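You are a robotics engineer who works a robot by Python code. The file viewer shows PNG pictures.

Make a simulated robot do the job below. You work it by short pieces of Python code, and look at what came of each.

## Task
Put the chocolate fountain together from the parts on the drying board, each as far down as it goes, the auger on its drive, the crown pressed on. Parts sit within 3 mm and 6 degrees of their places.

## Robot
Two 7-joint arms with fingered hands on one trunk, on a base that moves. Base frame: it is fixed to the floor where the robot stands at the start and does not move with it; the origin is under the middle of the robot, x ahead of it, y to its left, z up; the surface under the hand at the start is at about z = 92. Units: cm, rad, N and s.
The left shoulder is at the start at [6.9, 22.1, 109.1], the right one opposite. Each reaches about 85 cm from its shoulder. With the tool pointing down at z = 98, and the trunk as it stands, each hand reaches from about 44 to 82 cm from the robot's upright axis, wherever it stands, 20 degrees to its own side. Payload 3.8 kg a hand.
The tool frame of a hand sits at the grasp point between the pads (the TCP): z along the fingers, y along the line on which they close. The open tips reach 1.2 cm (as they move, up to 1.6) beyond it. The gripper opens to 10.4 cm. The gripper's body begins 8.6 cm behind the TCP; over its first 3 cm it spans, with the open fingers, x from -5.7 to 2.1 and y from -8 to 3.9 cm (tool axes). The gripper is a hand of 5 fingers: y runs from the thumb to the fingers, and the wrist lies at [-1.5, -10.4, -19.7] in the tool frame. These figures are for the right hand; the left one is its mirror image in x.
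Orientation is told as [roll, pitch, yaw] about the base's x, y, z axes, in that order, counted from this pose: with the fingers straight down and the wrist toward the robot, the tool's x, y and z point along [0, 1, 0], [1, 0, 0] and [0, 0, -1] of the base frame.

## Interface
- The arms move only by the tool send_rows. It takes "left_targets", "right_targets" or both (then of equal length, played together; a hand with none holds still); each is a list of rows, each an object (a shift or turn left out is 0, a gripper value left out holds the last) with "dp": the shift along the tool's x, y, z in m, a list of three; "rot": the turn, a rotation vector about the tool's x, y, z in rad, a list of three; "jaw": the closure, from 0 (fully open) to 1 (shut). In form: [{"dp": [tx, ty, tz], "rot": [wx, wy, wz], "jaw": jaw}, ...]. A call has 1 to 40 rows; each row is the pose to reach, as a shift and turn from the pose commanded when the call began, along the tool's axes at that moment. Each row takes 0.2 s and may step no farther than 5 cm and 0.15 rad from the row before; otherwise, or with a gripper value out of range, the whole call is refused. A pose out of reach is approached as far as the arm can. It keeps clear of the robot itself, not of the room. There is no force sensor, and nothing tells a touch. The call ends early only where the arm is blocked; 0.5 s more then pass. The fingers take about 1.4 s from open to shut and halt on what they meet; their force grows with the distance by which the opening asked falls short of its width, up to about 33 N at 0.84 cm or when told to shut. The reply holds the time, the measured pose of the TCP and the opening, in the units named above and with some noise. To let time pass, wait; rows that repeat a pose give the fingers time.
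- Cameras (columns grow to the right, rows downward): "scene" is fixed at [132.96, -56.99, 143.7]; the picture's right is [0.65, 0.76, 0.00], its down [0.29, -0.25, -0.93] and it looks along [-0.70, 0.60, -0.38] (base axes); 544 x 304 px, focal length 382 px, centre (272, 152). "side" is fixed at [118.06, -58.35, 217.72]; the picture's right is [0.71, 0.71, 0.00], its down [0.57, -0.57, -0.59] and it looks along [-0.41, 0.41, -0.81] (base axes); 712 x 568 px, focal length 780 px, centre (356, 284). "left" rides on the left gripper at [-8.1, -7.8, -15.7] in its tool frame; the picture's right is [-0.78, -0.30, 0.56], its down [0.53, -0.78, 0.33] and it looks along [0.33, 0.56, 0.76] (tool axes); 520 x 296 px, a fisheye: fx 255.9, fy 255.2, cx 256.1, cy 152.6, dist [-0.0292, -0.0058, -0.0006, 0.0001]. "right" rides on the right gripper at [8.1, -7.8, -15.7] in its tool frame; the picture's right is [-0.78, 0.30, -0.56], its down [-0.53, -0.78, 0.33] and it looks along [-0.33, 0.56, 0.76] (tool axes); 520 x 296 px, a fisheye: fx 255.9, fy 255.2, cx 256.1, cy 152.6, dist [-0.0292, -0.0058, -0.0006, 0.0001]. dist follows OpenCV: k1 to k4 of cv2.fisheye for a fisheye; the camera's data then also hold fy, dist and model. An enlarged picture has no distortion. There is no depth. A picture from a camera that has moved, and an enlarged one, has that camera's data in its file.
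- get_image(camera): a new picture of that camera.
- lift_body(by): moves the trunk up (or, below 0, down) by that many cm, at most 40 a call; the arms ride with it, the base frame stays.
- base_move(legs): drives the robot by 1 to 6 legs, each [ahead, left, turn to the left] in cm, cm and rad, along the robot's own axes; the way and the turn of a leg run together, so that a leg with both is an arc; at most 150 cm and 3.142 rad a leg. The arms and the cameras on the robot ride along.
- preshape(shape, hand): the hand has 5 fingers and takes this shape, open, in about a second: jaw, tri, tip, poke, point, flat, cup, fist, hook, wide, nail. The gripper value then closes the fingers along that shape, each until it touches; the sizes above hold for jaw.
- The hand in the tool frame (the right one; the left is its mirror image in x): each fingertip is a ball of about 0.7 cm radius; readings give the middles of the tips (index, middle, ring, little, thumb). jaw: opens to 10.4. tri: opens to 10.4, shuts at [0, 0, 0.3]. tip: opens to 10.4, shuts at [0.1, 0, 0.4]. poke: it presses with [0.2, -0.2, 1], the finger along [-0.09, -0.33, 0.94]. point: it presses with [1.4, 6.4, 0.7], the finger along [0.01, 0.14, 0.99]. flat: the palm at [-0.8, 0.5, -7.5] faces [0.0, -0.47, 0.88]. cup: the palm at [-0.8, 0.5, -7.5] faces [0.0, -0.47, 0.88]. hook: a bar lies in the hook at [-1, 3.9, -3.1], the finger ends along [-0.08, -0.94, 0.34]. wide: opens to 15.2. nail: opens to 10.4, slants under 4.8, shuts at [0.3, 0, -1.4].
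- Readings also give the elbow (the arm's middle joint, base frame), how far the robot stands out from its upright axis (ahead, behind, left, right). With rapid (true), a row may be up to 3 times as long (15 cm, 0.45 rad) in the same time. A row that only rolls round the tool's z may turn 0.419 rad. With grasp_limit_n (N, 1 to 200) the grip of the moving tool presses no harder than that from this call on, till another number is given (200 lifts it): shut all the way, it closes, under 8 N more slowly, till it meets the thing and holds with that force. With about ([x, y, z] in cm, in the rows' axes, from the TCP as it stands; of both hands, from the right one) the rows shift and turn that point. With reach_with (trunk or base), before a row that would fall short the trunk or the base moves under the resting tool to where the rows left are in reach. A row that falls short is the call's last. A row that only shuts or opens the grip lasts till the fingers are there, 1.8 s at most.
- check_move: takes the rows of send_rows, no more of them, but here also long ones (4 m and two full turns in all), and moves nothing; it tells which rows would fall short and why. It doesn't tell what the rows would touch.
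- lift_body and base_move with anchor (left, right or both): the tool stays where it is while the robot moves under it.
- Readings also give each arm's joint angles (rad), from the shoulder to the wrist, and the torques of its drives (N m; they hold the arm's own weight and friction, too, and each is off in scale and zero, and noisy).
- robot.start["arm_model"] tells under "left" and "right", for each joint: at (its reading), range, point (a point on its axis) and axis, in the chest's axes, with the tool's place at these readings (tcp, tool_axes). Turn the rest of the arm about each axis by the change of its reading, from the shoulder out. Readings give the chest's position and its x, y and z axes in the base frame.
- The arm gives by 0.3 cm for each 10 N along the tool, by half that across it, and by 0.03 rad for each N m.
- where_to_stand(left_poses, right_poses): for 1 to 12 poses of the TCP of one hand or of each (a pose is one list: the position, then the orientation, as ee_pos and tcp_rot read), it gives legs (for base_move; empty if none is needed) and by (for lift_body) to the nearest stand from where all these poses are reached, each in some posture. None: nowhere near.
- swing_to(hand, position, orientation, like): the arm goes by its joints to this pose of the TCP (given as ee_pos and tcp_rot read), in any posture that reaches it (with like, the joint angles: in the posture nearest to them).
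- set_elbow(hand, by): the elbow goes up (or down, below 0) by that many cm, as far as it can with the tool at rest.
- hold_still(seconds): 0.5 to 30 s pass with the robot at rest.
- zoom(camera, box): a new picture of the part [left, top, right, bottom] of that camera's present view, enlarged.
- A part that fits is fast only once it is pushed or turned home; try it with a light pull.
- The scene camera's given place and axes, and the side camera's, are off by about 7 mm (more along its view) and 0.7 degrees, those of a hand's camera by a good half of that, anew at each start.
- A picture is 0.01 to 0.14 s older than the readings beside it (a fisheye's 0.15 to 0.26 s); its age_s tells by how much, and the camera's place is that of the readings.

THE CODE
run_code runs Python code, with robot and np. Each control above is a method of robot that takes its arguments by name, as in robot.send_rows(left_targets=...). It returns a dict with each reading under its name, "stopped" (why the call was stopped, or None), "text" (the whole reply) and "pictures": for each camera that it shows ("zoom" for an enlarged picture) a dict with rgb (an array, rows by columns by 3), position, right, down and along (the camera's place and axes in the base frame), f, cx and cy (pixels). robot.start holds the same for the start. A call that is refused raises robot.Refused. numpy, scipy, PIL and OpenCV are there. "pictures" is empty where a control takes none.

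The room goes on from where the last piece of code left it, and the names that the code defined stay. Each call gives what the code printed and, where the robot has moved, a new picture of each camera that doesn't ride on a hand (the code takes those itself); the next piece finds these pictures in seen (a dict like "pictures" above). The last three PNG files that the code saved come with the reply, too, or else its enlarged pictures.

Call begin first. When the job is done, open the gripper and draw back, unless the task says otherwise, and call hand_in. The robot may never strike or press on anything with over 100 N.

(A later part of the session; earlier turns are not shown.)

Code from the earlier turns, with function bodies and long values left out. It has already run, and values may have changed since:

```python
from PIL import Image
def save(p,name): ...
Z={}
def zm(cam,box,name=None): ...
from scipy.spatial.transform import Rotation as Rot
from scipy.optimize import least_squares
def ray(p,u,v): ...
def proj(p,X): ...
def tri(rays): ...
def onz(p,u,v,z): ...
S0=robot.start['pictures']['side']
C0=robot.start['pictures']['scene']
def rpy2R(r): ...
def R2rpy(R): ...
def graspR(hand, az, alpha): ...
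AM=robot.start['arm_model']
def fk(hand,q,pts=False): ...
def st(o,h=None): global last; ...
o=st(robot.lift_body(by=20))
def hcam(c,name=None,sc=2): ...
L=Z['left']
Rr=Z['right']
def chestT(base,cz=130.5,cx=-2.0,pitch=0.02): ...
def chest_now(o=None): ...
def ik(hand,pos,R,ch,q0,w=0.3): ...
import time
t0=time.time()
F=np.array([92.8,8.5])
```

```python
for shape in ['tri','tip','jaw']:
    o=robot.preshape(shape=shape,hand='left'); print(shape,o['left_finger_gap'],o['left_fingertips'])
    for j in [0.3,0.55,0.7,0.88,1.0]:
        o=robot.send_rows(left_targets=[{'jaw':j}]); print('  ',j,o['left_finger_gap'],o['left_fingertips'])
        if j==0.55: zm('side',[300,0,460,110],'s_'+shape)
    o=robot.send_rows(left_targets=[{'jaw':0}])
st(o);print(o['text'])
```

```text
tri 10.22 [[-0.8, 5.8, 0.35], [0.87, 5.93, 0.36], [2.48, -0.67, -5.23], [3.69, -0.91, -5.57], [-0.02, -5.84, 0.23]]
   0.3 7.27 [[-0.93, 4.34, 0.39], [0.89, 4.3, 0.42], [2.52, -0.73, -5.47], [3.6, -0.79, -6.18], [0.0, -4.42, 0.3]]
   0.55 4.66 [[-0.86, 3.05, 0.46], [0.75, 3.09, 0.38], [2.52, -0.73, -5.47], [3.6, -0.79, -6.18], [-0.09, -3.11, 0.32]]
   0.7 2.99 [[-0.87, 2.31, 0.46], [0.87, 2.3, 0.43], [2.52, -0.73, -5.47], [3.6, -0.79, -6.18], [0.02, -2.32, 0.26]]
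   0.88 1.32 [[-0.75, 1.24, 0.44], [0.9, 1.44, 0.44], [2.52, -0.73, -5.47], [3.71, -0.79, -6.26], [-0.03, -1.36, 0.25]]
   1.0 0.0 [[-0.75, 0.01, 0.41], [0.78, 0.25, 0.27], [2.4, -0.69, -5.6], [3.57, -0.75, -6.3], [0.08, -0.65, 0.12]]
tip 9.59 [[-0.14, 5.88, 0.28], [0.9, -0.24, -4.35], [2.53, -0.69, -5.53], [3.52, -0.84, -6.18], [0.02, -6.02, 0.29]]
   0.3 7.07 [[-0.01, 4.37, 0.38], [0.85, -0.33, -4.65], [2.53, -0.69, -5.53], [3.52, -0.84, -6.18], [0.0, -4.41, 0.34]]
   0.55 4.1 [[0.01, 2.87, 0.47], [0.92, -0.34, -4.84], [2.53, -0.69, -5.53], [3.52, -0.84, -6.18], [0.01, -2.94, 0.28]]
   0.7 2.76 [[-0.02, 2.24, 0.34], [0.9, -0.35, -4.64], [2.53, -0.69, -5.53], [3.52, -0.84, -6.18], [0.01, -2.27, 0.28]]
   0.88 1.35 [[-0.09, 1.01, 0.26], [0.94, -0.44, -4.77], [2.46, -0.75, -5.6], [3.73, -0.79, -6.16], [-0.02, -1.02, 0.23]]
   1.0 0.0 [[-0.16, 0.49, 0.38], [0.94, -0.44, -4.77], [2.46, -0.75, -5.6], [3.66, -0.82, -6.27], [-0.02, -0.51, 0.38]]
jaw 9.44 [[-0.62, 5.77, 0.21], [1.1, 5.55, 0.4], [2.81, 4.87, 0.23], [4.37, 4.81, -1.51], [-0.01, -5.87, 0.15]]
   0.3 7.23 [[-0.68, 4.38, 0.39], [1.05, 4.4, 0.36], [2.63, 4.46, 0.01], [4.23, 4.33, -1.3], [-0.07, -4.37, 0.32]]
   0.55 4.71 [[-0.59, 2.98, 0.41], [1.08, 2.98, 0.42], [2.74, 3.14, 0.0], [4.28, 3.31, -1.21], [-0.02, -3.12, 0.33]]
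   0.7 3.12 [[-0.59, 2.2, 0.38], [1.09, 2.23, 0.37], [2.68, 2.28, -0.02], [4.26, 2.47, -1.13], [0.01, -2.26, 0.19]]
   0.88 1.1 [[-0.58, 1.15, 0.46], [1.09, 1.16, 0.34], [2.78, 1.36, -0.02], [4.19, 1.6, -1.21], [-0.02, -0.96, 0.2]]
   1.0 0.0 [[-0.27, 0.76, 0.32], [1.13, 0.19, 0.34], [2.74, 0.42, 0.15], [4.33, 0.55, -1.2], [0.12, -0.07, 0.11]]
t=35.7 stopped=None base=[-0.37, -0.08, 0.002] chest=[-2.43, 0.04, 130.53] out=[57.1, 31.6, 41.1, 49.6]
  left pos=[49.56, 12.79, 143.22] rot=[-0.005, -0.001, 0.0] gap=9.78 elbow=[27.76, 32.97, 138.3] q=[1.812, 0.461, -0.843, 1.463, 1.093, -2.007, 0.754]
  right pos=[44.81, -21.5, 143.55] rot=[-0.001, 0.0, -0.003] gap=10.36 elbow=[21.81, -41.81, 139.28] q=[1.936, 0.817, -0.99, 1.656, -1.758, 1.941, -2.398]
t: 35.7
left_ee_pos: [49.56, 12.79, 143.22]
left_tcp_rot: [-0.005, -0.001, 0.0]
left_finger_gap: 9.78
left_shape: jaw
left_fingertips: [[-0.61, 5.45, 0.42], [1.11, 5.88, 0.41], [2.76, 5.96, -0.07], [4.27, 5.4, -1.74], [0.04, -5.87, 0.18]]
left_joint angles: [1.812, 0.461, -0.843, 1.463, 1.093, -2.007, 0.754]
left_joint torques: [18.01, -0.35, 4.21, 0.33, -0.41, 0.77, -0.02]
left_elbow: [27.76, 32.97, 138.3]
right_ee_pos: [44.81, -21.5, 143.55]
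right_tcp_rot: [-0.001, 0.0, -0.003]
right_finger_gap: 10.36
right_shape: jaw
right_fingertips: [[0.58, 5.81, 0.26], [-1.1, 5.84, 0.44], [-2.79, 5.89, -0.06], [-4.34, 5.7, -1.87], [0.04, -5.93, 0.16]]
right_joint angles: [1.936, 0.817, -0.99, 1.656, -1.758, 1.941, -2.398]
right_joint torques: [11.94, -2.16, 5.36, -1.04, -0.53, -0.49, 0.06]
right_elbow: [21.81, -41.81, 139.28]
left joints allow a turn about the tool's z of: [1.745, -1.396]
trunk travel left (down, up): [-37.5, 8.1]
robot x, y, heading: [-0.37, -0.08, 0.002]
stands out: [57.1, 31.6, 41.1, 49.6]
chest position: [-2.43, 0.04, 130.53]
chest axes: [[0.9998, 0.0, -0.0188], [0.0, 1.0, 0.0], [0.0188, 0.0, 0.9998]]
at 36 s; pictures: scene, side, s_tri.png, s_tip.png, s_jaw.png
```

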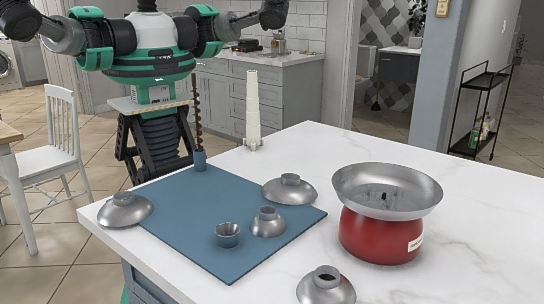

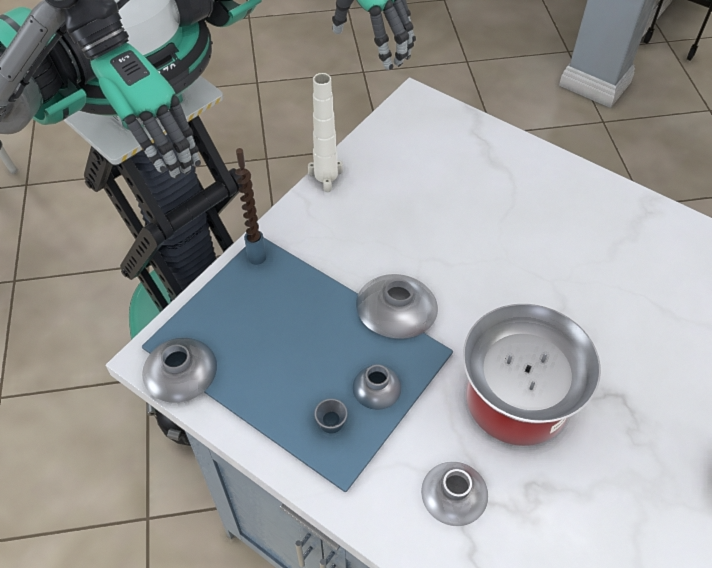

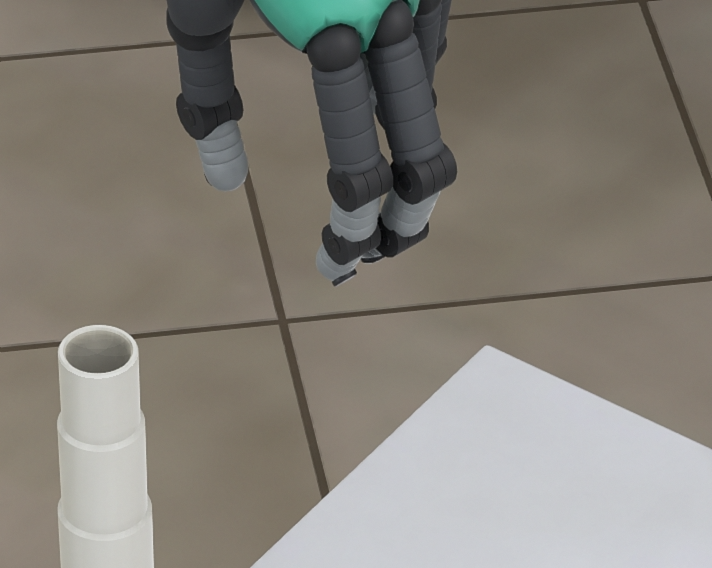

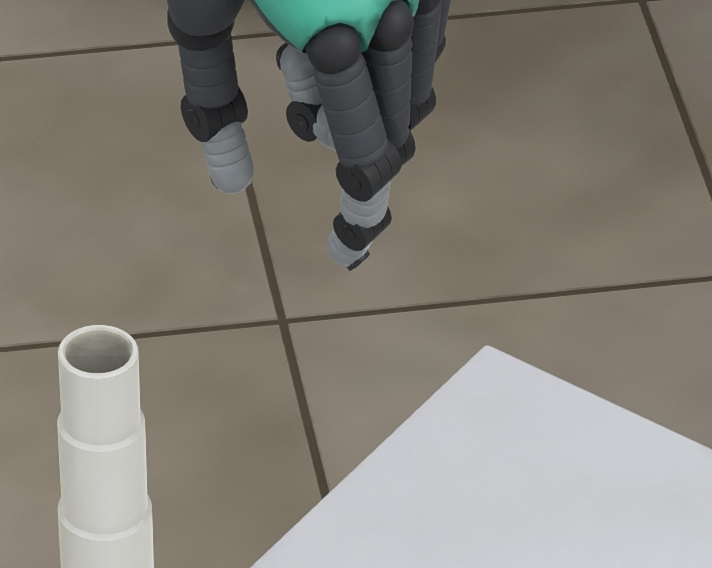

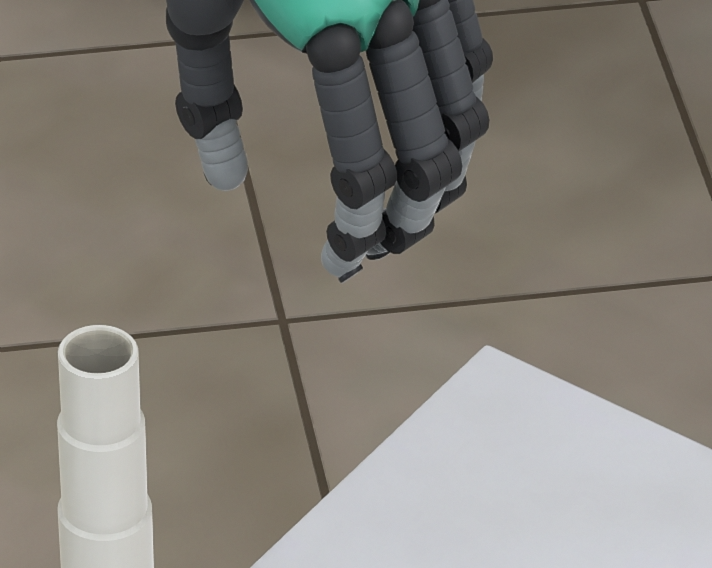

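```python
robot.send_rows(left_targets=[{'jaw':0}]*2)
for i in range(4):
    o=robot.get_image(camera='left'); p=o['pictures']['left']
    print(list(o.keys()) if i==0 else '',p['position'],p['along'],p['right'],o.get('left_ee_pos'),o.get('left_tcp_rot'))
for i in range(3):
    o=robot.hold_still(seconds=0.5); print(o['left_ee_pos'],o['left_tcp_rot'],o['left_joint angles'],o['chest position'],o['robot x, y, heading'])
o=robot.zoom(camera='left',box=[260,45,350,125]);p=o['pictures']['zoom']; print(o['text']); print({kk:(v if kk!='rgb' else v.shape) for kk,v in p.items()})
save(p,'a.png')
o=robot.zoom(camera='left',box=[280,70,320,95]);p=o['pictures']['zoom']; print({kk:(v if kk!='rgb' else v.shape) for kk,v in p.items()})
save(p,'b.png')
```

```text
['stopped', 'text', 'taken', 'pictures'] [ 41.73   4.72 158.93] [ 0.556  0.331 -0.762] [-0.294 -0.779 -0.553] None None
 [ 41.73   4.72 158.93] [ 0.556  0.331 -0.762] [-0.294 -0.779 -0.553] None None
 [ 41.73   4.72 158.93] [ 0.556  0.331 -0.762] [-0.294 -0.779 -0.553] None None
 [ 41.73   4.72 158.93] [ 0.556  0.331 -0.762] [-0.294 -0.779 -0.553] None None
[49.56, 12.79, 143.22] [-0.005, -0.001, 0.0] [1.812, 0.461, -0.843, 1.463, 1.093, -2.007, 0.754] [-2.43, 0.04, 130.53] [-0.37, -0.08, 0.002]
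[49.56, 12.79, 143.22] [-0.005, -0.001, 0.0] [1.812, 0.461, -0.843, 1.463, 1.093, -2.007, 0.754] [-2.43, 0.04, 130.53] [-0.37, -0.08, 0.002]
[49.56, 12.79, 143.22] [-0.005, -0.001, 0.0] [1.812, 0.461, -0.843, 1.463, 1.093, -2.007, 0.754] [-2.43, 0.04, 130.53] [-0.37, -0.08, 0.002]
5.08 times; it has an f, cx and cy of its own
{'position': array([ 41.73,   4.72, 158.93]), 'right': array([-0.294, -0.779, -0.553]), 'down': array([-0.777,  0.532, -0.336]), 'along': array([ 0.556,  0.331, -0.762]), 'f': 1299.2, 'cx': -20.2, 'cy': 640.9, 'age_s': 0.198, 'rgb': (520, 520, 3)}
{'position': array([ 41.73,   4.72, 158.93]), 'right': array([-0.294, -0.779, -0.553]), 'down': array([-0.777,  0.532, -0.336]), 'along': array([ 0.556,  0.331, -0.762]), 'f': 1939.8, 'cx': -90.8, 'cy': 818.4, 'age_s': 0.193, 'rgb': (520, 520, 3)}
at 41 s; pictures: scene, side, a.png, b.png
```

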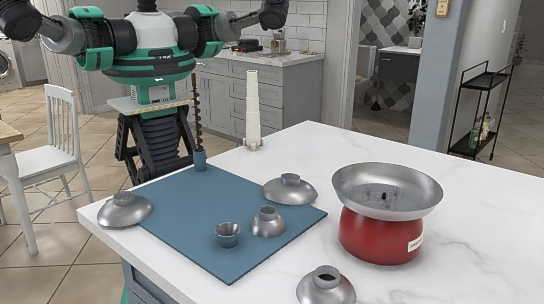

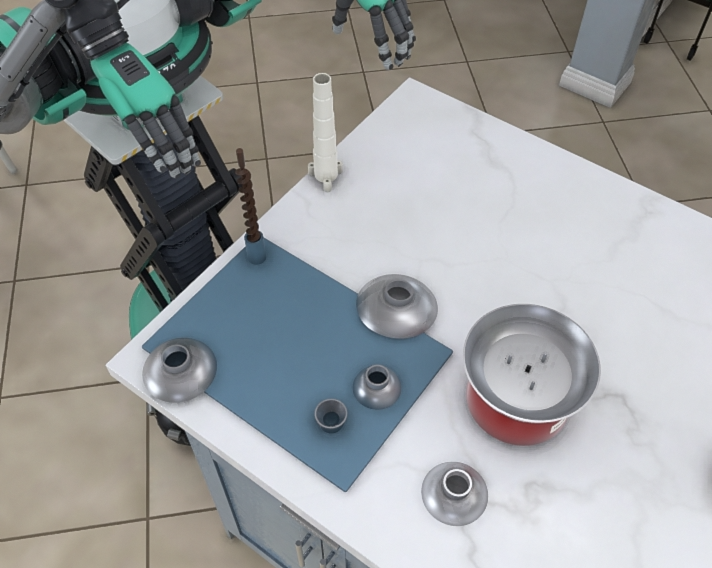

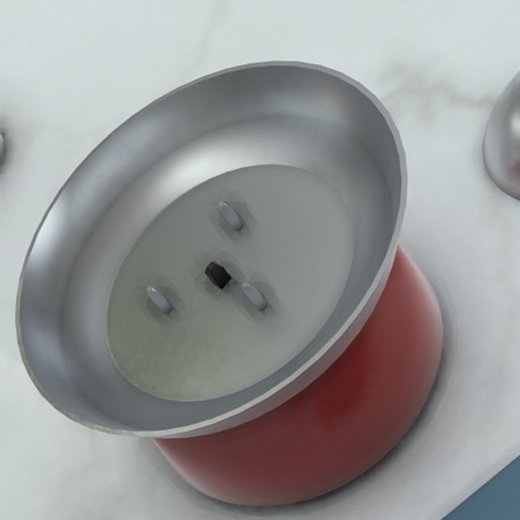

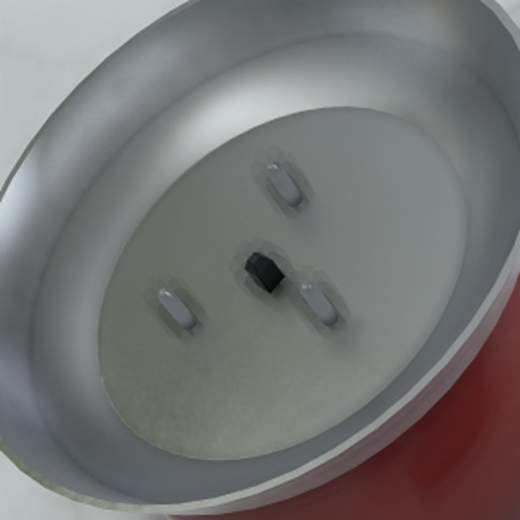

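```python
last=o=robot.hold_still(seconds=0.5)
def pose(h='left',o=None):
    o=o or last
    return np.array(o[h+'_ee_pos'],float),rpy2R(o[h+'_tcp_rot'])
def rows_rel(h,way,step=2.5,rstep=0.08,jaw=None,ease=True):
    # way: list of (dpos_world, dR_world) relative to the present pose
    p0,Rc=pose(h); rows=[]; dp0=np.zeros(3); dR0=np.eye(3)
    for dp,dR in way:
        dp=np.array(dp,float); rv=Rot.from_matrix(dR@dR0.T).as_rotvec()
        n=max(1,int(np.ceil(max(np.linalg.norm(dp-dp0)/step,np.linalg.norm(rv)/rstep)-1e-9)))
        ss=np.arange(1,n+1)/n
        if ease and n>=4:
            w=np.ones(n+2); w[0]=w[-1]=0.33; w[1]=w[-2]=0.67; ss=np.cumsum(w)/w.sum()
        for s in ss:
            d=dp0+(dp-dp0)*s; Rr=Rot.from_rotvec(rv*s).as_matrix()@dR0
            r={'dp':list(Rc.T@d/100),'rot':list(Rot.from_matrix(Rc.T@Rr@Rc).as_rotvec())}
            if jaw is not None: r['jaw']=jaw
            rows.append(r)
        dp0,dR0=dp,dR
    return rows
def send(h,rows,quiet=False,**kw):
    global last
    o=robot.send_rows(**{h+'_targets':rows},**kw); last=o
    if not quiet or o['stopped']: st(o,h)
    if 'short' in o['text']: print([l for l in o['text'].split('\n') if 'short' in l])
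    return o
def rel(dp=(0,0,0),rv=(0,0,0),h='left',step=2.5,rstep=0.08,jaw=None,quiet=False,**kw):
    return send(h,rows_rel(h,[(dp,Rot.from_rotvec(rv).as_matrix())],step,rstep,jaw),quiet,**kw)
def goto(pos=None,R=None,h='left',step=2.5,rstep=0.08,jaw=None,quiet=False,check=False,**kw):
    p0,Rc=pose(h)
    dp=np.zeros(3) if pos is None else np.array(pos)-p0
    dR=np.eye(3) if R is None else R@Rc.T
    rows=rows_rel(h,[(dp,dR)],step,rstep,jaw)
    if check: return robot.check_move(**{h+'_targets':rows})['text']
    return send(h,rows,quiet,**kw)
def drive(*wps):
    # waypoints (x,y,heading) in the floor frame; straight legs and turns on the spot
    global last
    x,y,th=last['robot x, y, heading']; legs=[]
    for X,Y,T in wps:
        d=Rot.from_euler('z',-th).apply([X-x,Y-y,0])
        if np.hypot(d[0],d[1])>0.3: legs.append([float(d[0]),float(d[1]),0.0])
        if abs(T-th)>0.01: legs.append([0.0,0.0,float(T-th)]); th=T
        x,y=X,Y
    return st(robot.base_move(legs=legs))
TW=np.array([29.4,21.8])
for base in [(-15,-45,0),(-15,-30,0),(-20,-40,0)]:
    for z,al in [(112,90),(135,90),(150,90)]:
        q,e,m,P=ik('left',[*TW,z],graspR('left',25,al),chestT(base,130.5),np.array([1.,0.8,-0.5,1.0,0.,0.,0.]))
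        print(base,z,al,'err %.2f marg %.2f'%(e,m),q.round(2),'elbow',P[3].round(0))
drive((-25,-35,0.0))
```

```text
(-15, -45, 0) 112 90 err 0.00 marg 0.55 [-0.04  0.35  0.57  1.75  2.31  0.67 -0.5 ] elbow [-12. -11. 103.]
(-15, -45, 0) 135 90 err 0.00 marg 0.56 [ 0.56  0.29  0.7   1.96 -0.42 -0.97  1.66] elbow [  3. -13. 108.]
(-15, -45, 0) 150 90 err 0.00 marg 0.72 [ 1.11  0.33  0.6   1.79 -0.53 -1.14  1.38] elbow [ 12. -12. 120.]
(-15, -30, 0) 112 90 err 0.00 marg 0.45 [-0.17  0.22  0.26  2.06  2.08  1.   -0.41] elbow [-16.  -1. 102.]
(-15, -30, 0) 135 90 err 0.00 marg 0.23 [ 0.41  0.18  0.35  2.28 -0.73 -1.25  1.88] elbow [  0.  -2. 105.]
(-15, -30, 0) 150 90 err 0.00 marg 0.41 [ 0.99  0.16  0.3   2.1  -0.79 -1.41  1.51] elbow [ 12.  -2. 116.]
(-20, -40, 0) 112 90 err 0.00 marg 0.66 [ 0.1   0.26  0.45  1.72  2.16  0.74 -0.49] elbow [-13.  -9. 103.]
(-20, -40, 0) 135 90 err 0.00 marg 0.59 [ 0.59  0.25  0.52  1.92 -0.62 -1.01  1.83] elbow [ -1.  -9. 108.]
(-20, -40, 0) 150 90 err 0.00 marg 0.68 [ 1.08  0.28  0.44  1.75 -0.66 -1.17  1.56] elbow [  7.  -9. 119.]
t=48.7 stopped=None base=[-24.57, -34.46, 0.012] chest=[-26.9, -34.49, 130.53] out=[57.3, 38.6, 41.2, 49.4]
  left pos=[25.04, -21.11, 143.17] rot=[-0.005, 0.001, 0.011] gap=9.78 elbow=[2.61, -1.18, 138.51] q=[1.812, 0.461, -0.843, 1.461, 1.093, -2.007, 0.754]
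  right pos=[20.56, -55.47, 143.47] rot=[-0.003, 0.001, 0.008] gap=10.36 elbow=[-2.57, -76.13, 139.39] q=[1.936, 0.817, -0.99, 1.656, -1.758, 1.941, -2.398]
at 49 s; pictures: scene, side
```

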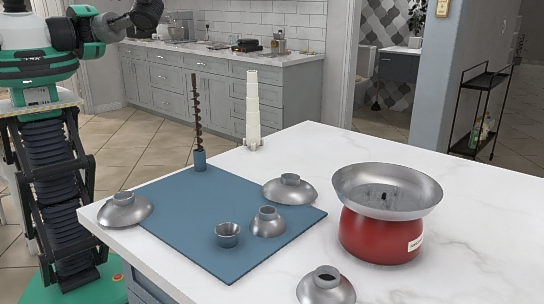

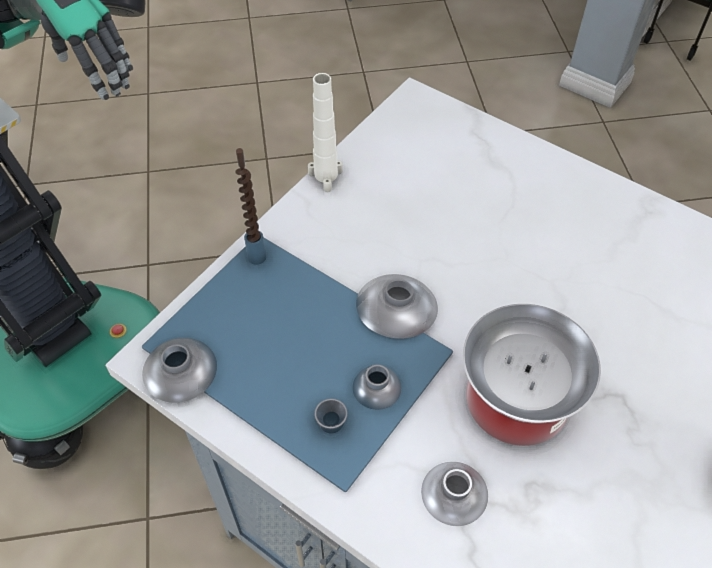

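```python
from PIL import ImageDraw
SZ={'side':(712,568),'scene':(544,304),'left':(520,296),'right':(520,296)}
COR={c:np.zeros(6) for c in SZ}
def cor(p,c=None):
    c=COR[p['cam']] if c is None else c
    A=np.stack([p['right'],p['down'],p['along']],1); U,_,Vt=np.linalg.svd(A); A=U@Vt
    q=dict(p); q['position']=np.array(p['position'])+A@c[:3]; A=A@Rot.from_rotvec(c[3:]).as_matrix()
    q['right'],q['down'],q['along']=A[:,0],A[:,1],A[:,2]
    return q
def full(cam):
    p=robot.get_image(camera=cam)['pictures'][cam]; p['cam']=cam; return p
def shot(cam,X,zoom=6,base=None):
    if base is None: base={'side':dict(S0,cam='side'),'scene':dict(C0,cam='scene')}.get(cam) or full(cam)
    u,v=proj(cor(base),X)[0]; W,H=SZ[cam]
    if cam in('left','right'): w=h=520/zoom/2
    else: w,h=W/zoom/2,H/zoom/2
    if not(-5<u<W+5 and -5<v<H+5): return None
    u=np.clip(u,w,W-w); v=np.clip(v,h,H-h)
    p=robot.zoom(camera=cam,box=[float(u-w),float(v-h),float(u+w),float(v+h)])['pictures']['zoom']; p['cam']=cam
    return p
def crop(p,X,w,h=None,sc=1):
    h=h or w
    u,v=proj(cor(p),X)[0]; x0=int(round(u-w/2/sc)); y0=int(round(v-h/2/sc))
    im=Image.fromarray(p['rgb']).crop((x0,y0,x0+int(w/sc),y0+int(h/sc))).resize((int(w/sc)*sc,int(h/sc)*sc),Image.BICUBIC)
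    q=dict(p); q['rgb']=np.array(im); q['f']=p['f']*sc; q['cx']=(p['cx']-x0)*sc; q['cy']=(p['cy']-y0)*sc
    if 'fy' in p: q['fy']=p['fy']*sc
    return q
def montage(ims,name,cols=3):
    ims=[Image.fromarray(i['rgb']) if isinstance(i,dict) else i for i in ims]
    w=max(i.size[0] for i in ims);h=max(i.size[1] for i in ims); rows=(len(ims)+cols-1)//cols
    M=Image.new('RGB',(w*min(cols,len(ims)),h*rows))
    for k,i in enumerate(ims): M.paste(i,((k%cols)*w,(k//cols)*h))
    M.save(name+'.png')
PT=dict(t1=[63.7,7.9,97.6],t2=[45.07,-30.7,97.7],t3=[95.6,-12.25,96],t4=[73,-7.7,97.1],cr=[72.3,-18.4,96.2],tw=[29.4,21.75,119.9],au=[36.04,-3.92,123.2],ho=[35.7,-3.7,99.7],dr=[92.73,8.57,104.2])
PT={k:np.array(v) for k,v in PT.items()}
SH={}
for k in PT:
    for c in ['side','scene']: SH[c,k]=shot(c,PT[k]-[0,0,1.5])
montage([crop(SH['side',k],PT[k]-[0,0,1.5],520,480) for k in ['t1','t2','t3','t4']],'a',2)
montage([SH['scene',k] for k in ['t1','t2','t3','t4','cr','tw']],'b',2)
montage([crop(SH['side',k],PT[k],360,360) for k in ['cr','tw','au','ho']],'c',2)
```

```text
at 53 s; pictures: a.png, b.png, c.png
```

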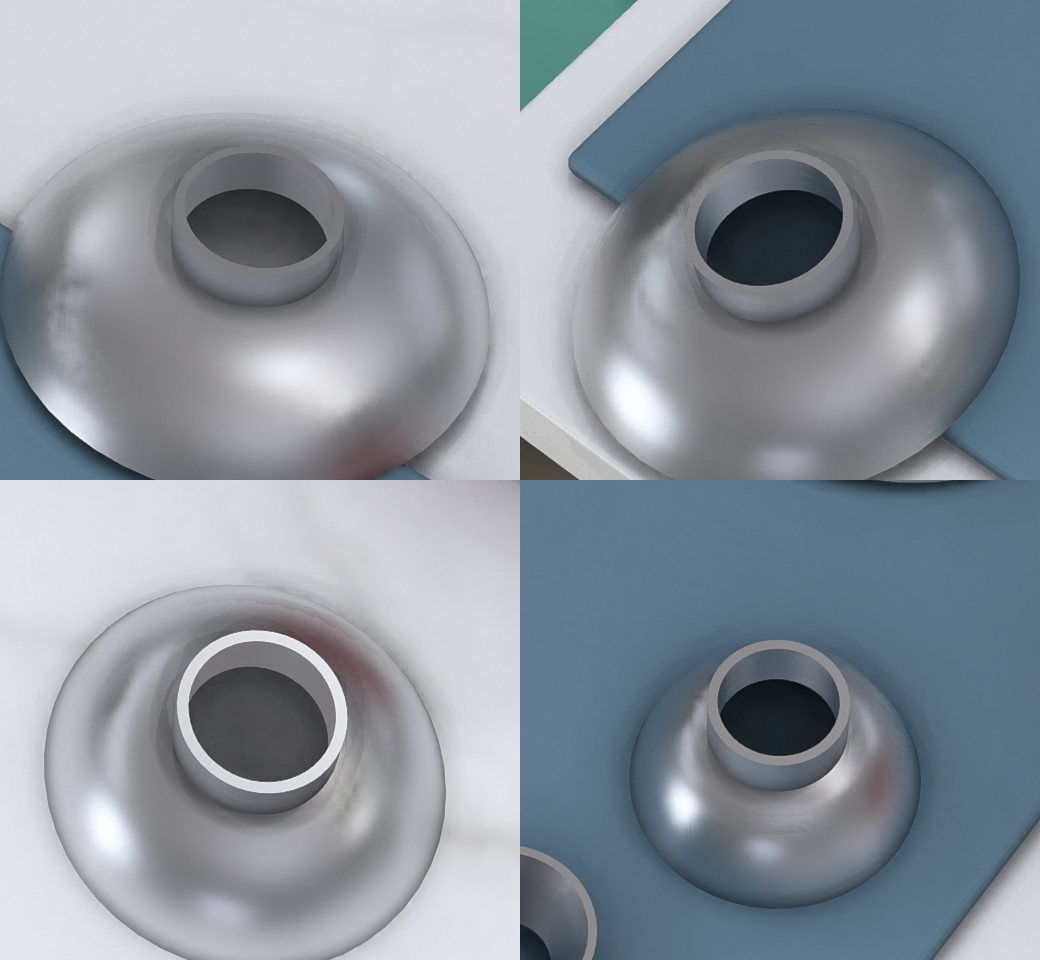

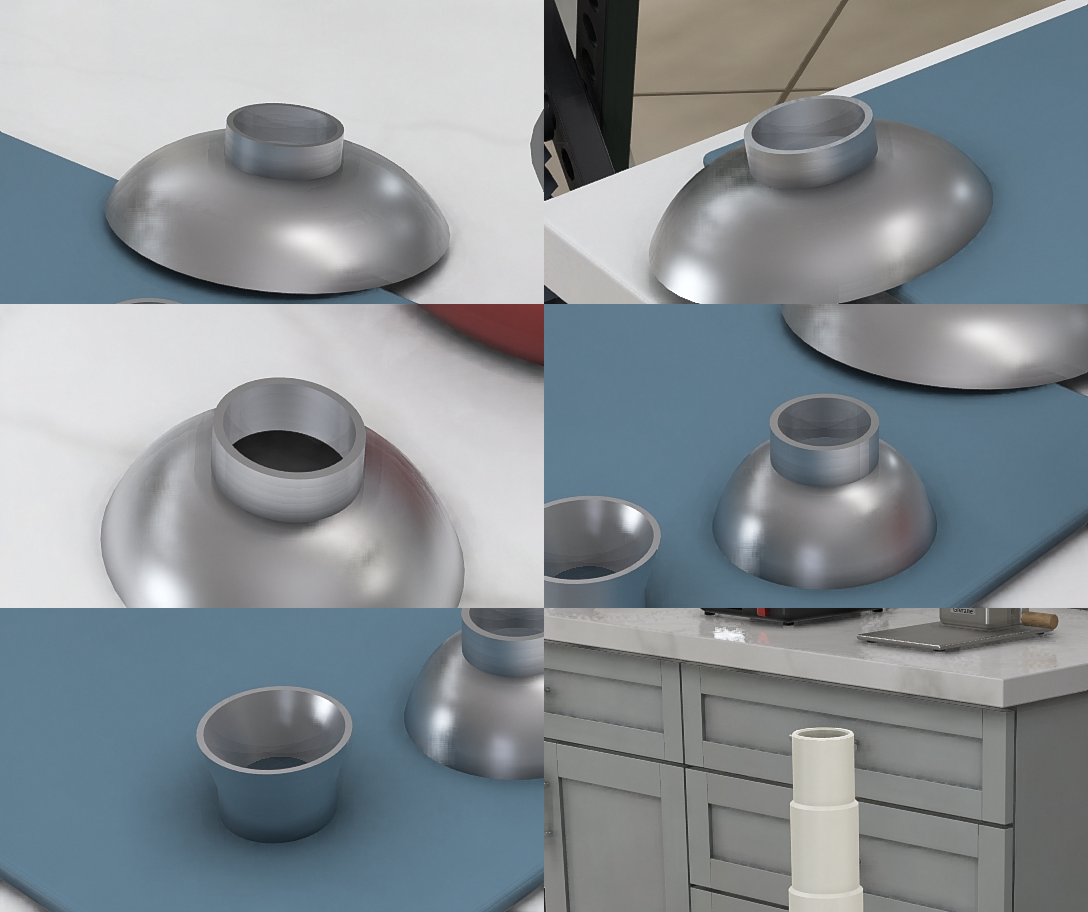

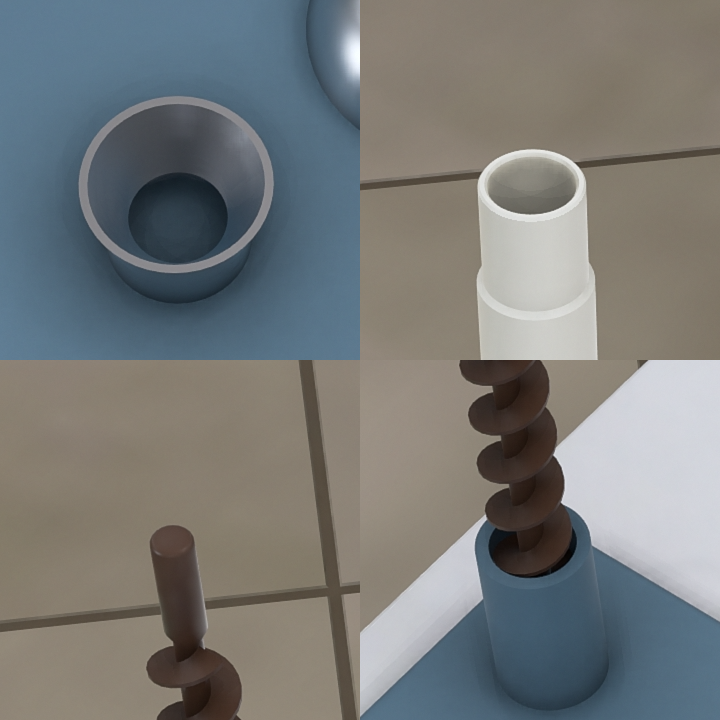

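```python
from scipy.ndimage import gaussian_filter, map_coordinates
from scipy.optimize import minimize
def circ(c,r,n=(0,0,1),N=72,a0=0,a1=2*np.pi):
    n=np.array(n,float);n/=np.linalg.norm(n); e1=np.array([1.,0,0])-n*n[0]
    if np.linalg.norm(e1)<0.3: e1=np.array([0,1.,0])-n*n[1]
    e1/=np.linalg.norm(e1); e2=np.cross(n,e1); a=np.linspace(a0,a1,N,endpoint=False)
    return np.array(c)+r*(np.outer(np.cos(a),e1)+np.outer(np.sin(a),e2))
def grads(p,s=1.2):
    k='_g%.1f'%s
    if k not in p:
        I=p['rgb'].astype(np.float32)
        p[k]=(np.stack([gaussian_filter(I[...,i],s,order=(0,1)) for i in range(3)]),np.stack([gaussian_filter(I[...,i],s,order=(1,0)) for i in range(3)]))
    return p[k]
def escore(p,uv,nn,s=1.2,cap=6.):
    gx,gy=grads(p,s); co=[uv[...,1].ravel()-0.5,uv[...,0].ravel()-0.5]
    nx=np.broadcast_to(nn[...,0],uv.shape[:-1]).ravel(); ny=np.broadcast_to(nn[...,1],uv.shape[:-1]).ravel()
    g=np.sqrt(sum((map_coordinates(gx[i],co,order=1)*nx+map_coordinates(gy[i],co,order=1)*ny)**2 for i in range(3))/3)
    return np.log1p(g/1.5).reshape(uv.shape[:-1])
def ring2d(pc,c,rs,n=(0,0,1)):
    UV=[];NN=[]
    for r in rs:
        uv=proj(pc,circ(c,r,n)); t=np.roll(uv,-1,0)-np.roll(uv,1,0); t/=np.linalg.norm(t,axis=1)[:,None]
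        UV.append(uv);NN.append(np.stack([t[:,1],-t[:,0]],1))
    return np.vstack(UV),np.vstack(NN)
def findring(p,c,rs,n=(0,0,1),rad=50,init=None):
    pc=cor(p); uv,nn=ring2d(pc,c,rs,n); c2=proj(pc,c)[0]
    o0=np.zeros(2) if init is None else np.array(init)-c2
    g=np.arange(-rad,rad+1,2.); O=np.stack(np.meshgrid(g,g),-1).reshape(-1,2)+o0
    sc=escore(p,uv[None,::2]+O[:,None],nn[None,::2],1.5).mean(1); o=O[sc.argmax()]
    f=lambda x:-escore(p,c2+(uv-c2)*(1+x[2]/100)+x[:2],nn,1.0).mean()
    r=minimize(f,np.r_[o,0],method='Nelder-Mead',options=dict(xatol=0.05,fatol=1e-4,initial_simplex=np.r_[o,0]+np.vstack([np.zeros(3),np.eye(3)])))
    return c2+r.x[:2],r.x[2],-r.fun,c2+(uv-c2)*(1+r.x[2]/100)+r.x[:2]
def dots(p,uvs,col=(255,0,0),im=None):
    im=im or Image.fromarray(p['rgb']); d=ImageDraw.Draw(im)
    for u,v in uvs: d.rectangle([u-1,v-1,u,v],fill=col)
    return im
def cut(im,c,w): return im.crop((int(c[0]-w/2),int(c[1]-w/2),int(c[0]+w/2),int(c[1]+w/2)))
RS=dict(t1=[2.69,2.35],t2=[2.5,2.16],t3=[2.3,1.96],t4=[2.1,1.76],cr=[2.8,2.52],tw=[1.72,1.43],ho=[1.43])
NR={k:np.array([0,0,1.]) for k in RS}
OBS=[]
ims=[]
for c in ['side','scene']:
    for k in ['t1','t2','t3','t4','cr','tw']:
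        p=SH[c,k]; c2,s,sc,uv=findring(p,PT[k],RS[k]); print(c,k,c2,round(s,1),round(sc,2))
        ims.append(cut(dots(p,list(uv[::2])+[c2]),c2,230)); OBS.append([p,k,c2])
montage(ims,'a',4)
hcam('left');hcam('right')
```

```text
side t1 [348.017 292.745] -0.1 1.13
side t2 [344.766 265.864] 0.3 1.91
side t3 [358.195 274.962] 0.9 3.28
side t4 [354.542 265.972] 0.7 2.48
side cr [351.154 264.567] 0.1 2.55
side tw [345.83  252.534] 0.6 2.7
scene t1 [284.601 125.313] 1.0 1.44
scene t2 [264.76  124.006] 1.6 2.44
scene t3 [289.319 122.944] 3.5 2.12
scene t4 [280.433 117.549] 2.5 2.22
scene cr [274.647 120.85 ] 2.0 2.58
scene tw [279.413 124.475] 0.9 2.65
at 55 s; pictures: a.png, left.png, right.png
```

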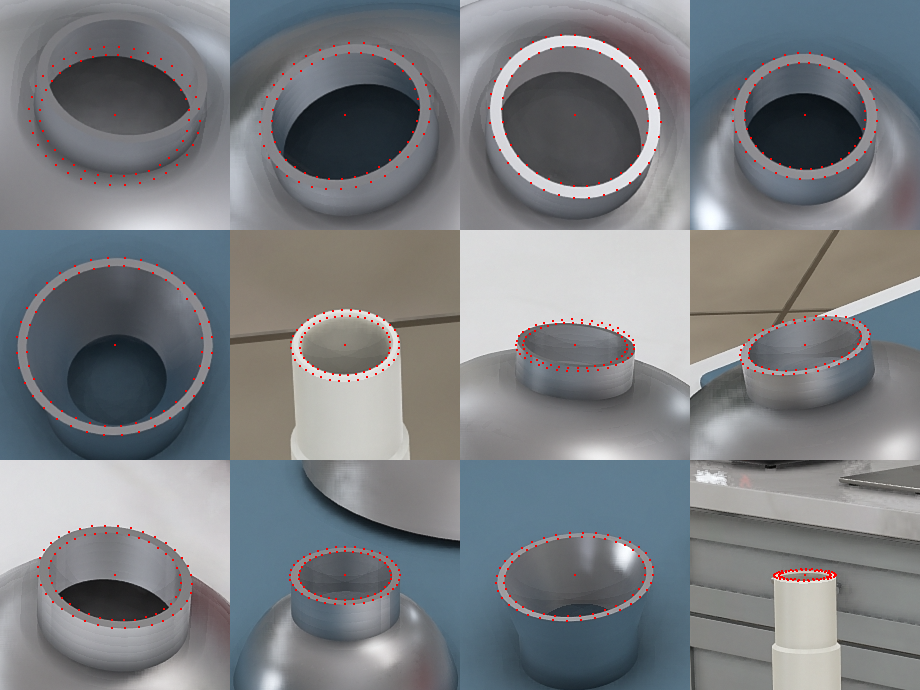

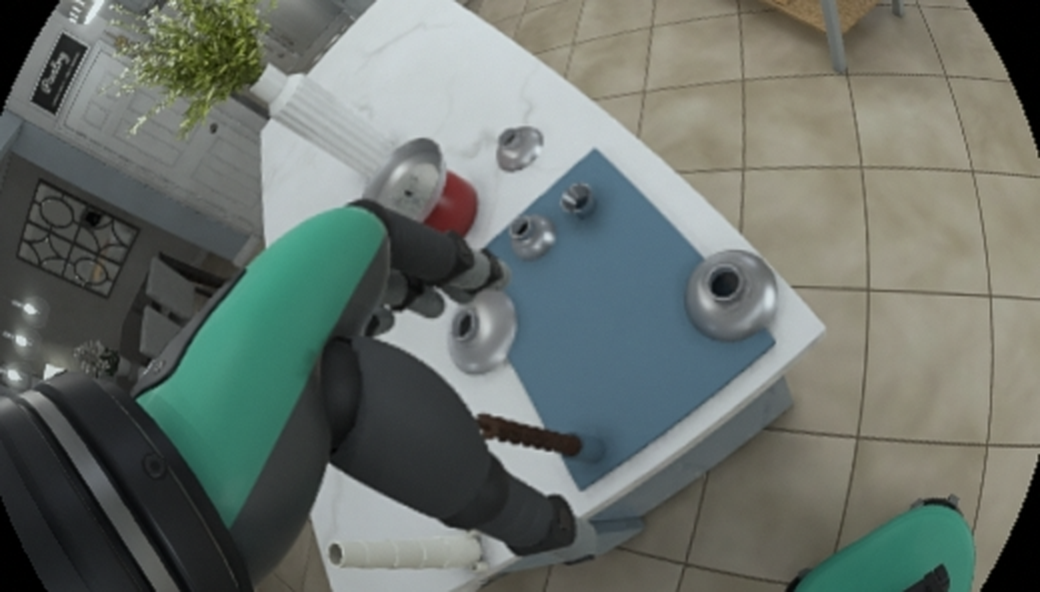

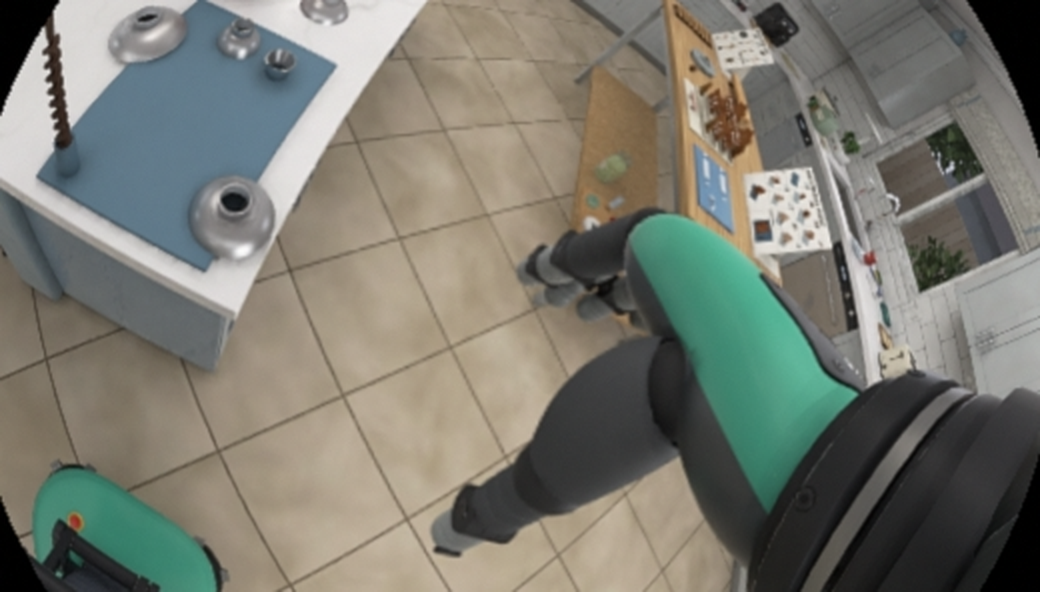

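```python
def ntilt(a,b): n=np.array([a,b,1.]); return n/np.linalg.norm(n)
def fit_normal(k,obs):
    # obs: list of [p,k,c2]; fits normal + per image offsets
    pcs=[cor(o[0]) for o in obs]
    def f(x):
        s=0
        for i,(o,pc) in enumerate(zip(obs,pcs)):
            uv,nn=ring2d(pc,PT[k],RS[k],ntilt(x[0]/50,x[1]/50)); c=proj(pc,PT[k])[0]
            s-=escore(o[0],uv-c+o[2]+x[2+2*i:4+2*i],nn,1.0).mean()
        return s
    x0=np.r_[NR[k][:2]*50,np.zeros(2*len(obs))]
    r=minimize(f,x0,method='Powell'if 0 else 'Nelder-Mead',options=dict(initial_simplex=x0+np.vstack([np.zeros(len(x0)),2*np.eye(len(x0))]),maxfev=1500,xatol=0.05,fatol=1e-4))
    for i,o in enumerate(obs): o[2]=o[2]+r.x[2+2*i:4+2*i]
    NR[k]=ntilt(r.x[0]/50,r.x[1]/50); print(k,NR[k],r.fun)
OBS[0][2]=proj(SH['side','t1'],PT['t1']-[0,0,1.5])[0]+[-2,-34]
NR['t1']=ntilt(0,0.08);NR['t2']=ntilt(0,-0.08)
for k in ['t1','t2']: fit_normal(k,[o for o in OBS if o[1]==k])
def survey(cam,keys,rad=40,name='a',minscore=1.3):
    b=full(cam) if cam in('left','right') else None; ims=[]; new=[]
    for k in keys:
        if b is not None:
            d=PT[k]-b['position']; 
            if d@b['along']/np.linalg.norm(d)<0.55: continue
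        p=shot(cam,PT[k],base=b)
        if p is None: continue
        c2,s,sc,uv=findring(p,PT[k],RS[k],NR[k],rad=rad)
        ok=sc>minscore and abs(s)<6
        print(cam,k,(c2-proj(cor(p),PT[k])[0]).round(1),round(s,1),round(sc,2),'OK' if ok else 'rej')
        ims.append(cut(dots(p,list(uv[::3])+[c2]),c2,230))
        if ok: OBS.append([p,k,c2])
    return ims
ims=survey('left',['t2','t3','t4','cr','tw'])+survey('right',['t1','t2','t4','cr'])
montage(ims,'a',4)
for az,al,pos in [(25,45,[15,5,145]),(25,90,[15,12,140]),(25,90,[20,17,130])]:
    print(goto(pos,graspR('left',az,al),check=True))
```

```text
t1 [-0.01   0.093  0.996] -3.4267973504086204
t2 [ 0.012 -0.007  1.   ] -4.232807886242909
left t2 [  8.1 -19.2] 1.2 2.67 OK
left t3 [  2.  -29.8] 1.8 2.22 OK
left t4 [  1.5 -29.8] 1.2 2.65 OK
left cr [  4.2 -23.6] 0.7 2.73 OK
left tw [ 8.  -0.8] 0.4 2.27 OK
right t1 [1.7 0.1] -1.8 2.33 OK
right t2 [11.6 -2.4] -1.1 2.89 OK
right t4 [14.1 -3.2] -0.5 2.65 OK
right cr [10.5 -1.5] -1.1 2.73 OK
left hand would fall short: row 26, 27, 28, 29 (row 26: joint 1, 6 at its end (1 is at the shoulder); short by 0.9 cm and 0.07 rad; another posture of the arm reaches the last pose; with reach_with the robot looks for a place from which the rows are in reach)
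left fingertips at the last pose, as now bent (base frame): [[13.1, 10.1, 145.2], [11.8, 10.0, 144.0], [10.5, 9.5, 143.1], [8.6, 7.9, 143.3], [17.4, -0.4, 144.9]]
left hand would fall short: row 24, 25, 26 (row 24: joint 4 at its end (1 is at the shoulder); short by 1.2 cm and 0.087 rad; another posture of the arm reaches the last pose; with reach_with the robot looks for a place from which the rows are in reach)
left fingertips at the last pose, as now bent (base frame): [[12.8, 17.0, 140.7], [12.7, 17.4, 139.0], [12.3, 17.3, 137.4], [10.9, 16.0, 135.8], [17.5, 6.6, 140.1]]
left hand would fall short: row 30, 31, 32 (row 30: joint 3, 7 at its end (1 is at the shoulder); short by 0.4 cm and 0.035 rad; another posture of the arm reaches the last pose; with reach_with the robot looks for a place from which the rows are in reach)
left fingertips at the last pose, as now bent (base frame): [[17.8, 22.0, 130.7], [17.7, 22.4, 129.0], [17.3, 22.3, 127.4], [15.9, 21.0, 125.8], [22.5, 11.6, 130.1]]
at 60 s; pictures: scene, side, a.png
```

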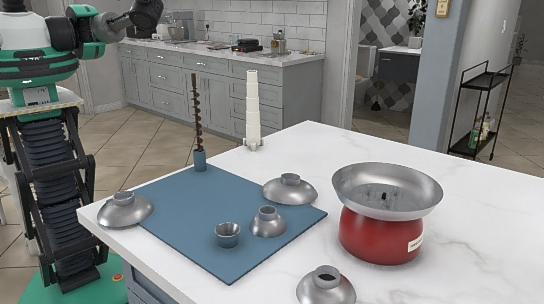

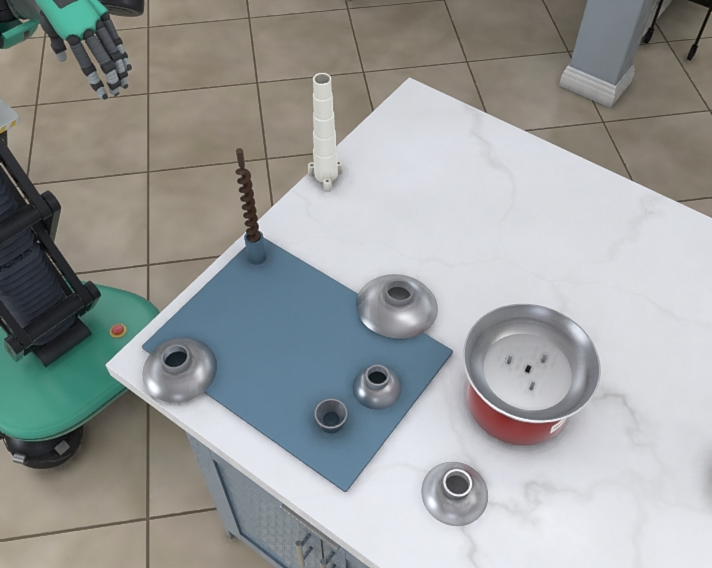

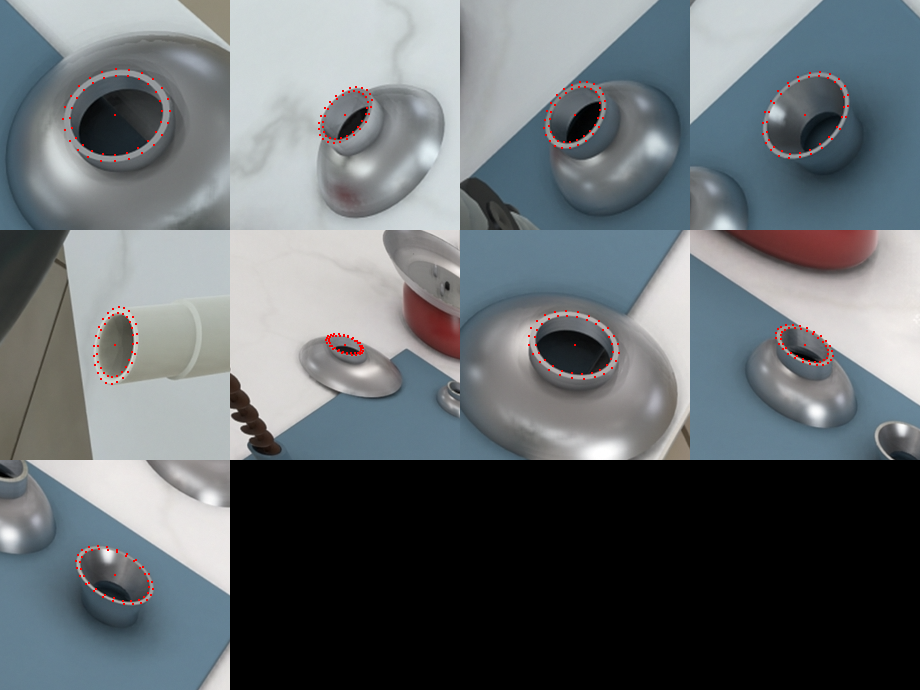

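```python
def bundle(verbose=True):
    keys=sorted({o[1] for o in OBS}); cams=['side','scene','left','right']
    # per-pose noise of hand views
    vid={}
    for o in OBS:
        if o[0]['cam'] in('left','right'): vid.setdefault((o[0]['cam'],)+tuple(np.round(o[0]['position'],2)),len(vid))
    nk=len(keys)
    def unpack(x): return x[:3*nk].reshape(-1,3),x[3*nk:3*nk+24].reshape(4,6),x[3*nk+24:].reshape(-1,6)
    sig={'side':[.5,.5,.8,.008,.008,.008],'scene':[.5,.5,.8,.008,.008,.008],'left':[.3,.3,.4,.005,.005,.005],'right':[.3,.3,.4,.005,.005,.005]}
    def f(x,raw=False):
        P,C,V=unpack(x); r=[]
        for p,k,uv in OBS:
            c=C[cams.index(p['cam'])].copy()
            if p['cam'] in('left','right'): c+=V[vid[(p['cam'],)+tuple(np.round(p['position'],2))]]
            r.append((proj(cor(p,c),P[keys.index(k)])[0]-uv)/1.0)
        if raw: return np.array(r)
        return np.r_[np.ravel(r),np.ravel([C[i]/sig[c] for i,c in enumerate(cams)]),np.ravel(V/np.array([.07,.07,.07,.002,.002,.002]))]
    x0=np.r_[np.ravel([PT[k] for k in keys]),np.ravel([COR[c] for c in cams]),np.zeros(6*len(vid))]
    s=least_squares(f,x0,loss='soft_l1',f_scale=2,x_scale='jac'); P,C,V=unpack(s.x)
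    sd=np.sqrt(np.diag(np.linalg.inv(s.jac.T@s.jac))); sP,sC,_=unpack(sd)
    for i,k in enumerate(keys): PT[k]=P[i]; print(k,P[i],sP[i])
    for i,c in enumerate(cams): COR[c]=C[i]; print(c,C[i][:3],C[i][3:]*1000,sC[i][:3])
    r=f(s.x,True); print('rms',np.sqrt((r**2).mean()),[(i,o[0]['cam'],o[1],r[i].round(1)) for i,o in enumerate(OBS) if np.abs(r[i]).max()>2.5])
ims=[]
for pos,rpy in [([30,-12,145],[0,0,0.7]),([30,-5,145],[0,-0.3,-0.3])]:
    t=goto(pos,rpy2R(rpy),check=True); print(t[:200])
    if 'short' not in t:
        goto(pos,rpy2R(rpy)); ims+=survey('left',['t1','t2','t3','t4','cr','tw'])
if ims: montage(ims,'a',4)
```

```text
every row is in reach
left fingertips at the last pose, as now bent (base frame): [[34.4, -9.1, 144.7], [33.6, -7.5, 144.7], [32.6, -6.2, 145.1], [31.1, -5.4, 146.9], [25.2, -15.9, 144.9]]
t=65.2 stopped=None base=[-24.56, -34.45, 0.012] chest=[-26.93, -34.46, 130.73] out=[60.3, 38.6, 39.7, 49.6]
  left pos=[29.96, -12.2, 145.04] rot=[0.0, 0.003, 0.697] gap=9.78 elbow=[-1.4, -1.56, 146.64] q=[2.22, 0.476, -1.517, 1.094, 1.272, -1.922, 1.122]
left t1 [  4.5 -15.3] 1.0 2.78 OK
left t2 [ 13.8 -11.7] 2.1 2.51 OK
left t3 [ 18.3 -31.4] -1.5 1.96 OK
left t4 [ 15.3 -28.5] 2.6 2.97 OK
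left cr [ 13.6 -20. ] 2.2 2.81 OK
left tw [ 32.3 -35.8] -0.6 0.41 rej
every row is in reach
left fingertips at the last pose, as now bent (base frame): [[34.7, -7.1, 146.3], [35.6, -5.6, 146.5], [36.0, -4.0, 146.9], [35.4, -2.2, 148.4], [24.4, -3.3, 143.1]]
t=70.6 stopped=None base=[-24.57, -34.45, 0.012] chest=[-26.97, -34.67, 130.41] out=[62.0, 38.6, 52.1, 49.5]
  left pos=[29.91, -4.89, 145.0] rot=[0.003, -0.303, -0.298] gap=9.78 elbow=[-7.63, 10.98, 139.11] q=[2.047, 1.009, -1.274, 1.429, 1.576, -1.339, 0.171]
left t1 [ 4.8 -7.6] 0.7 2.92 OK
left t2 [  3.3 -14.2] 0.8 2.52 OK
left t3 [  0.3 -29.5] 1.4 2.24 OK
left t4 [ -0.6 -28.6] -0.3 2.58 OK
left cr [  2.  -21.8] 0.0 2.87 OK
at 72 s; pictures: scene, side, a.png
```

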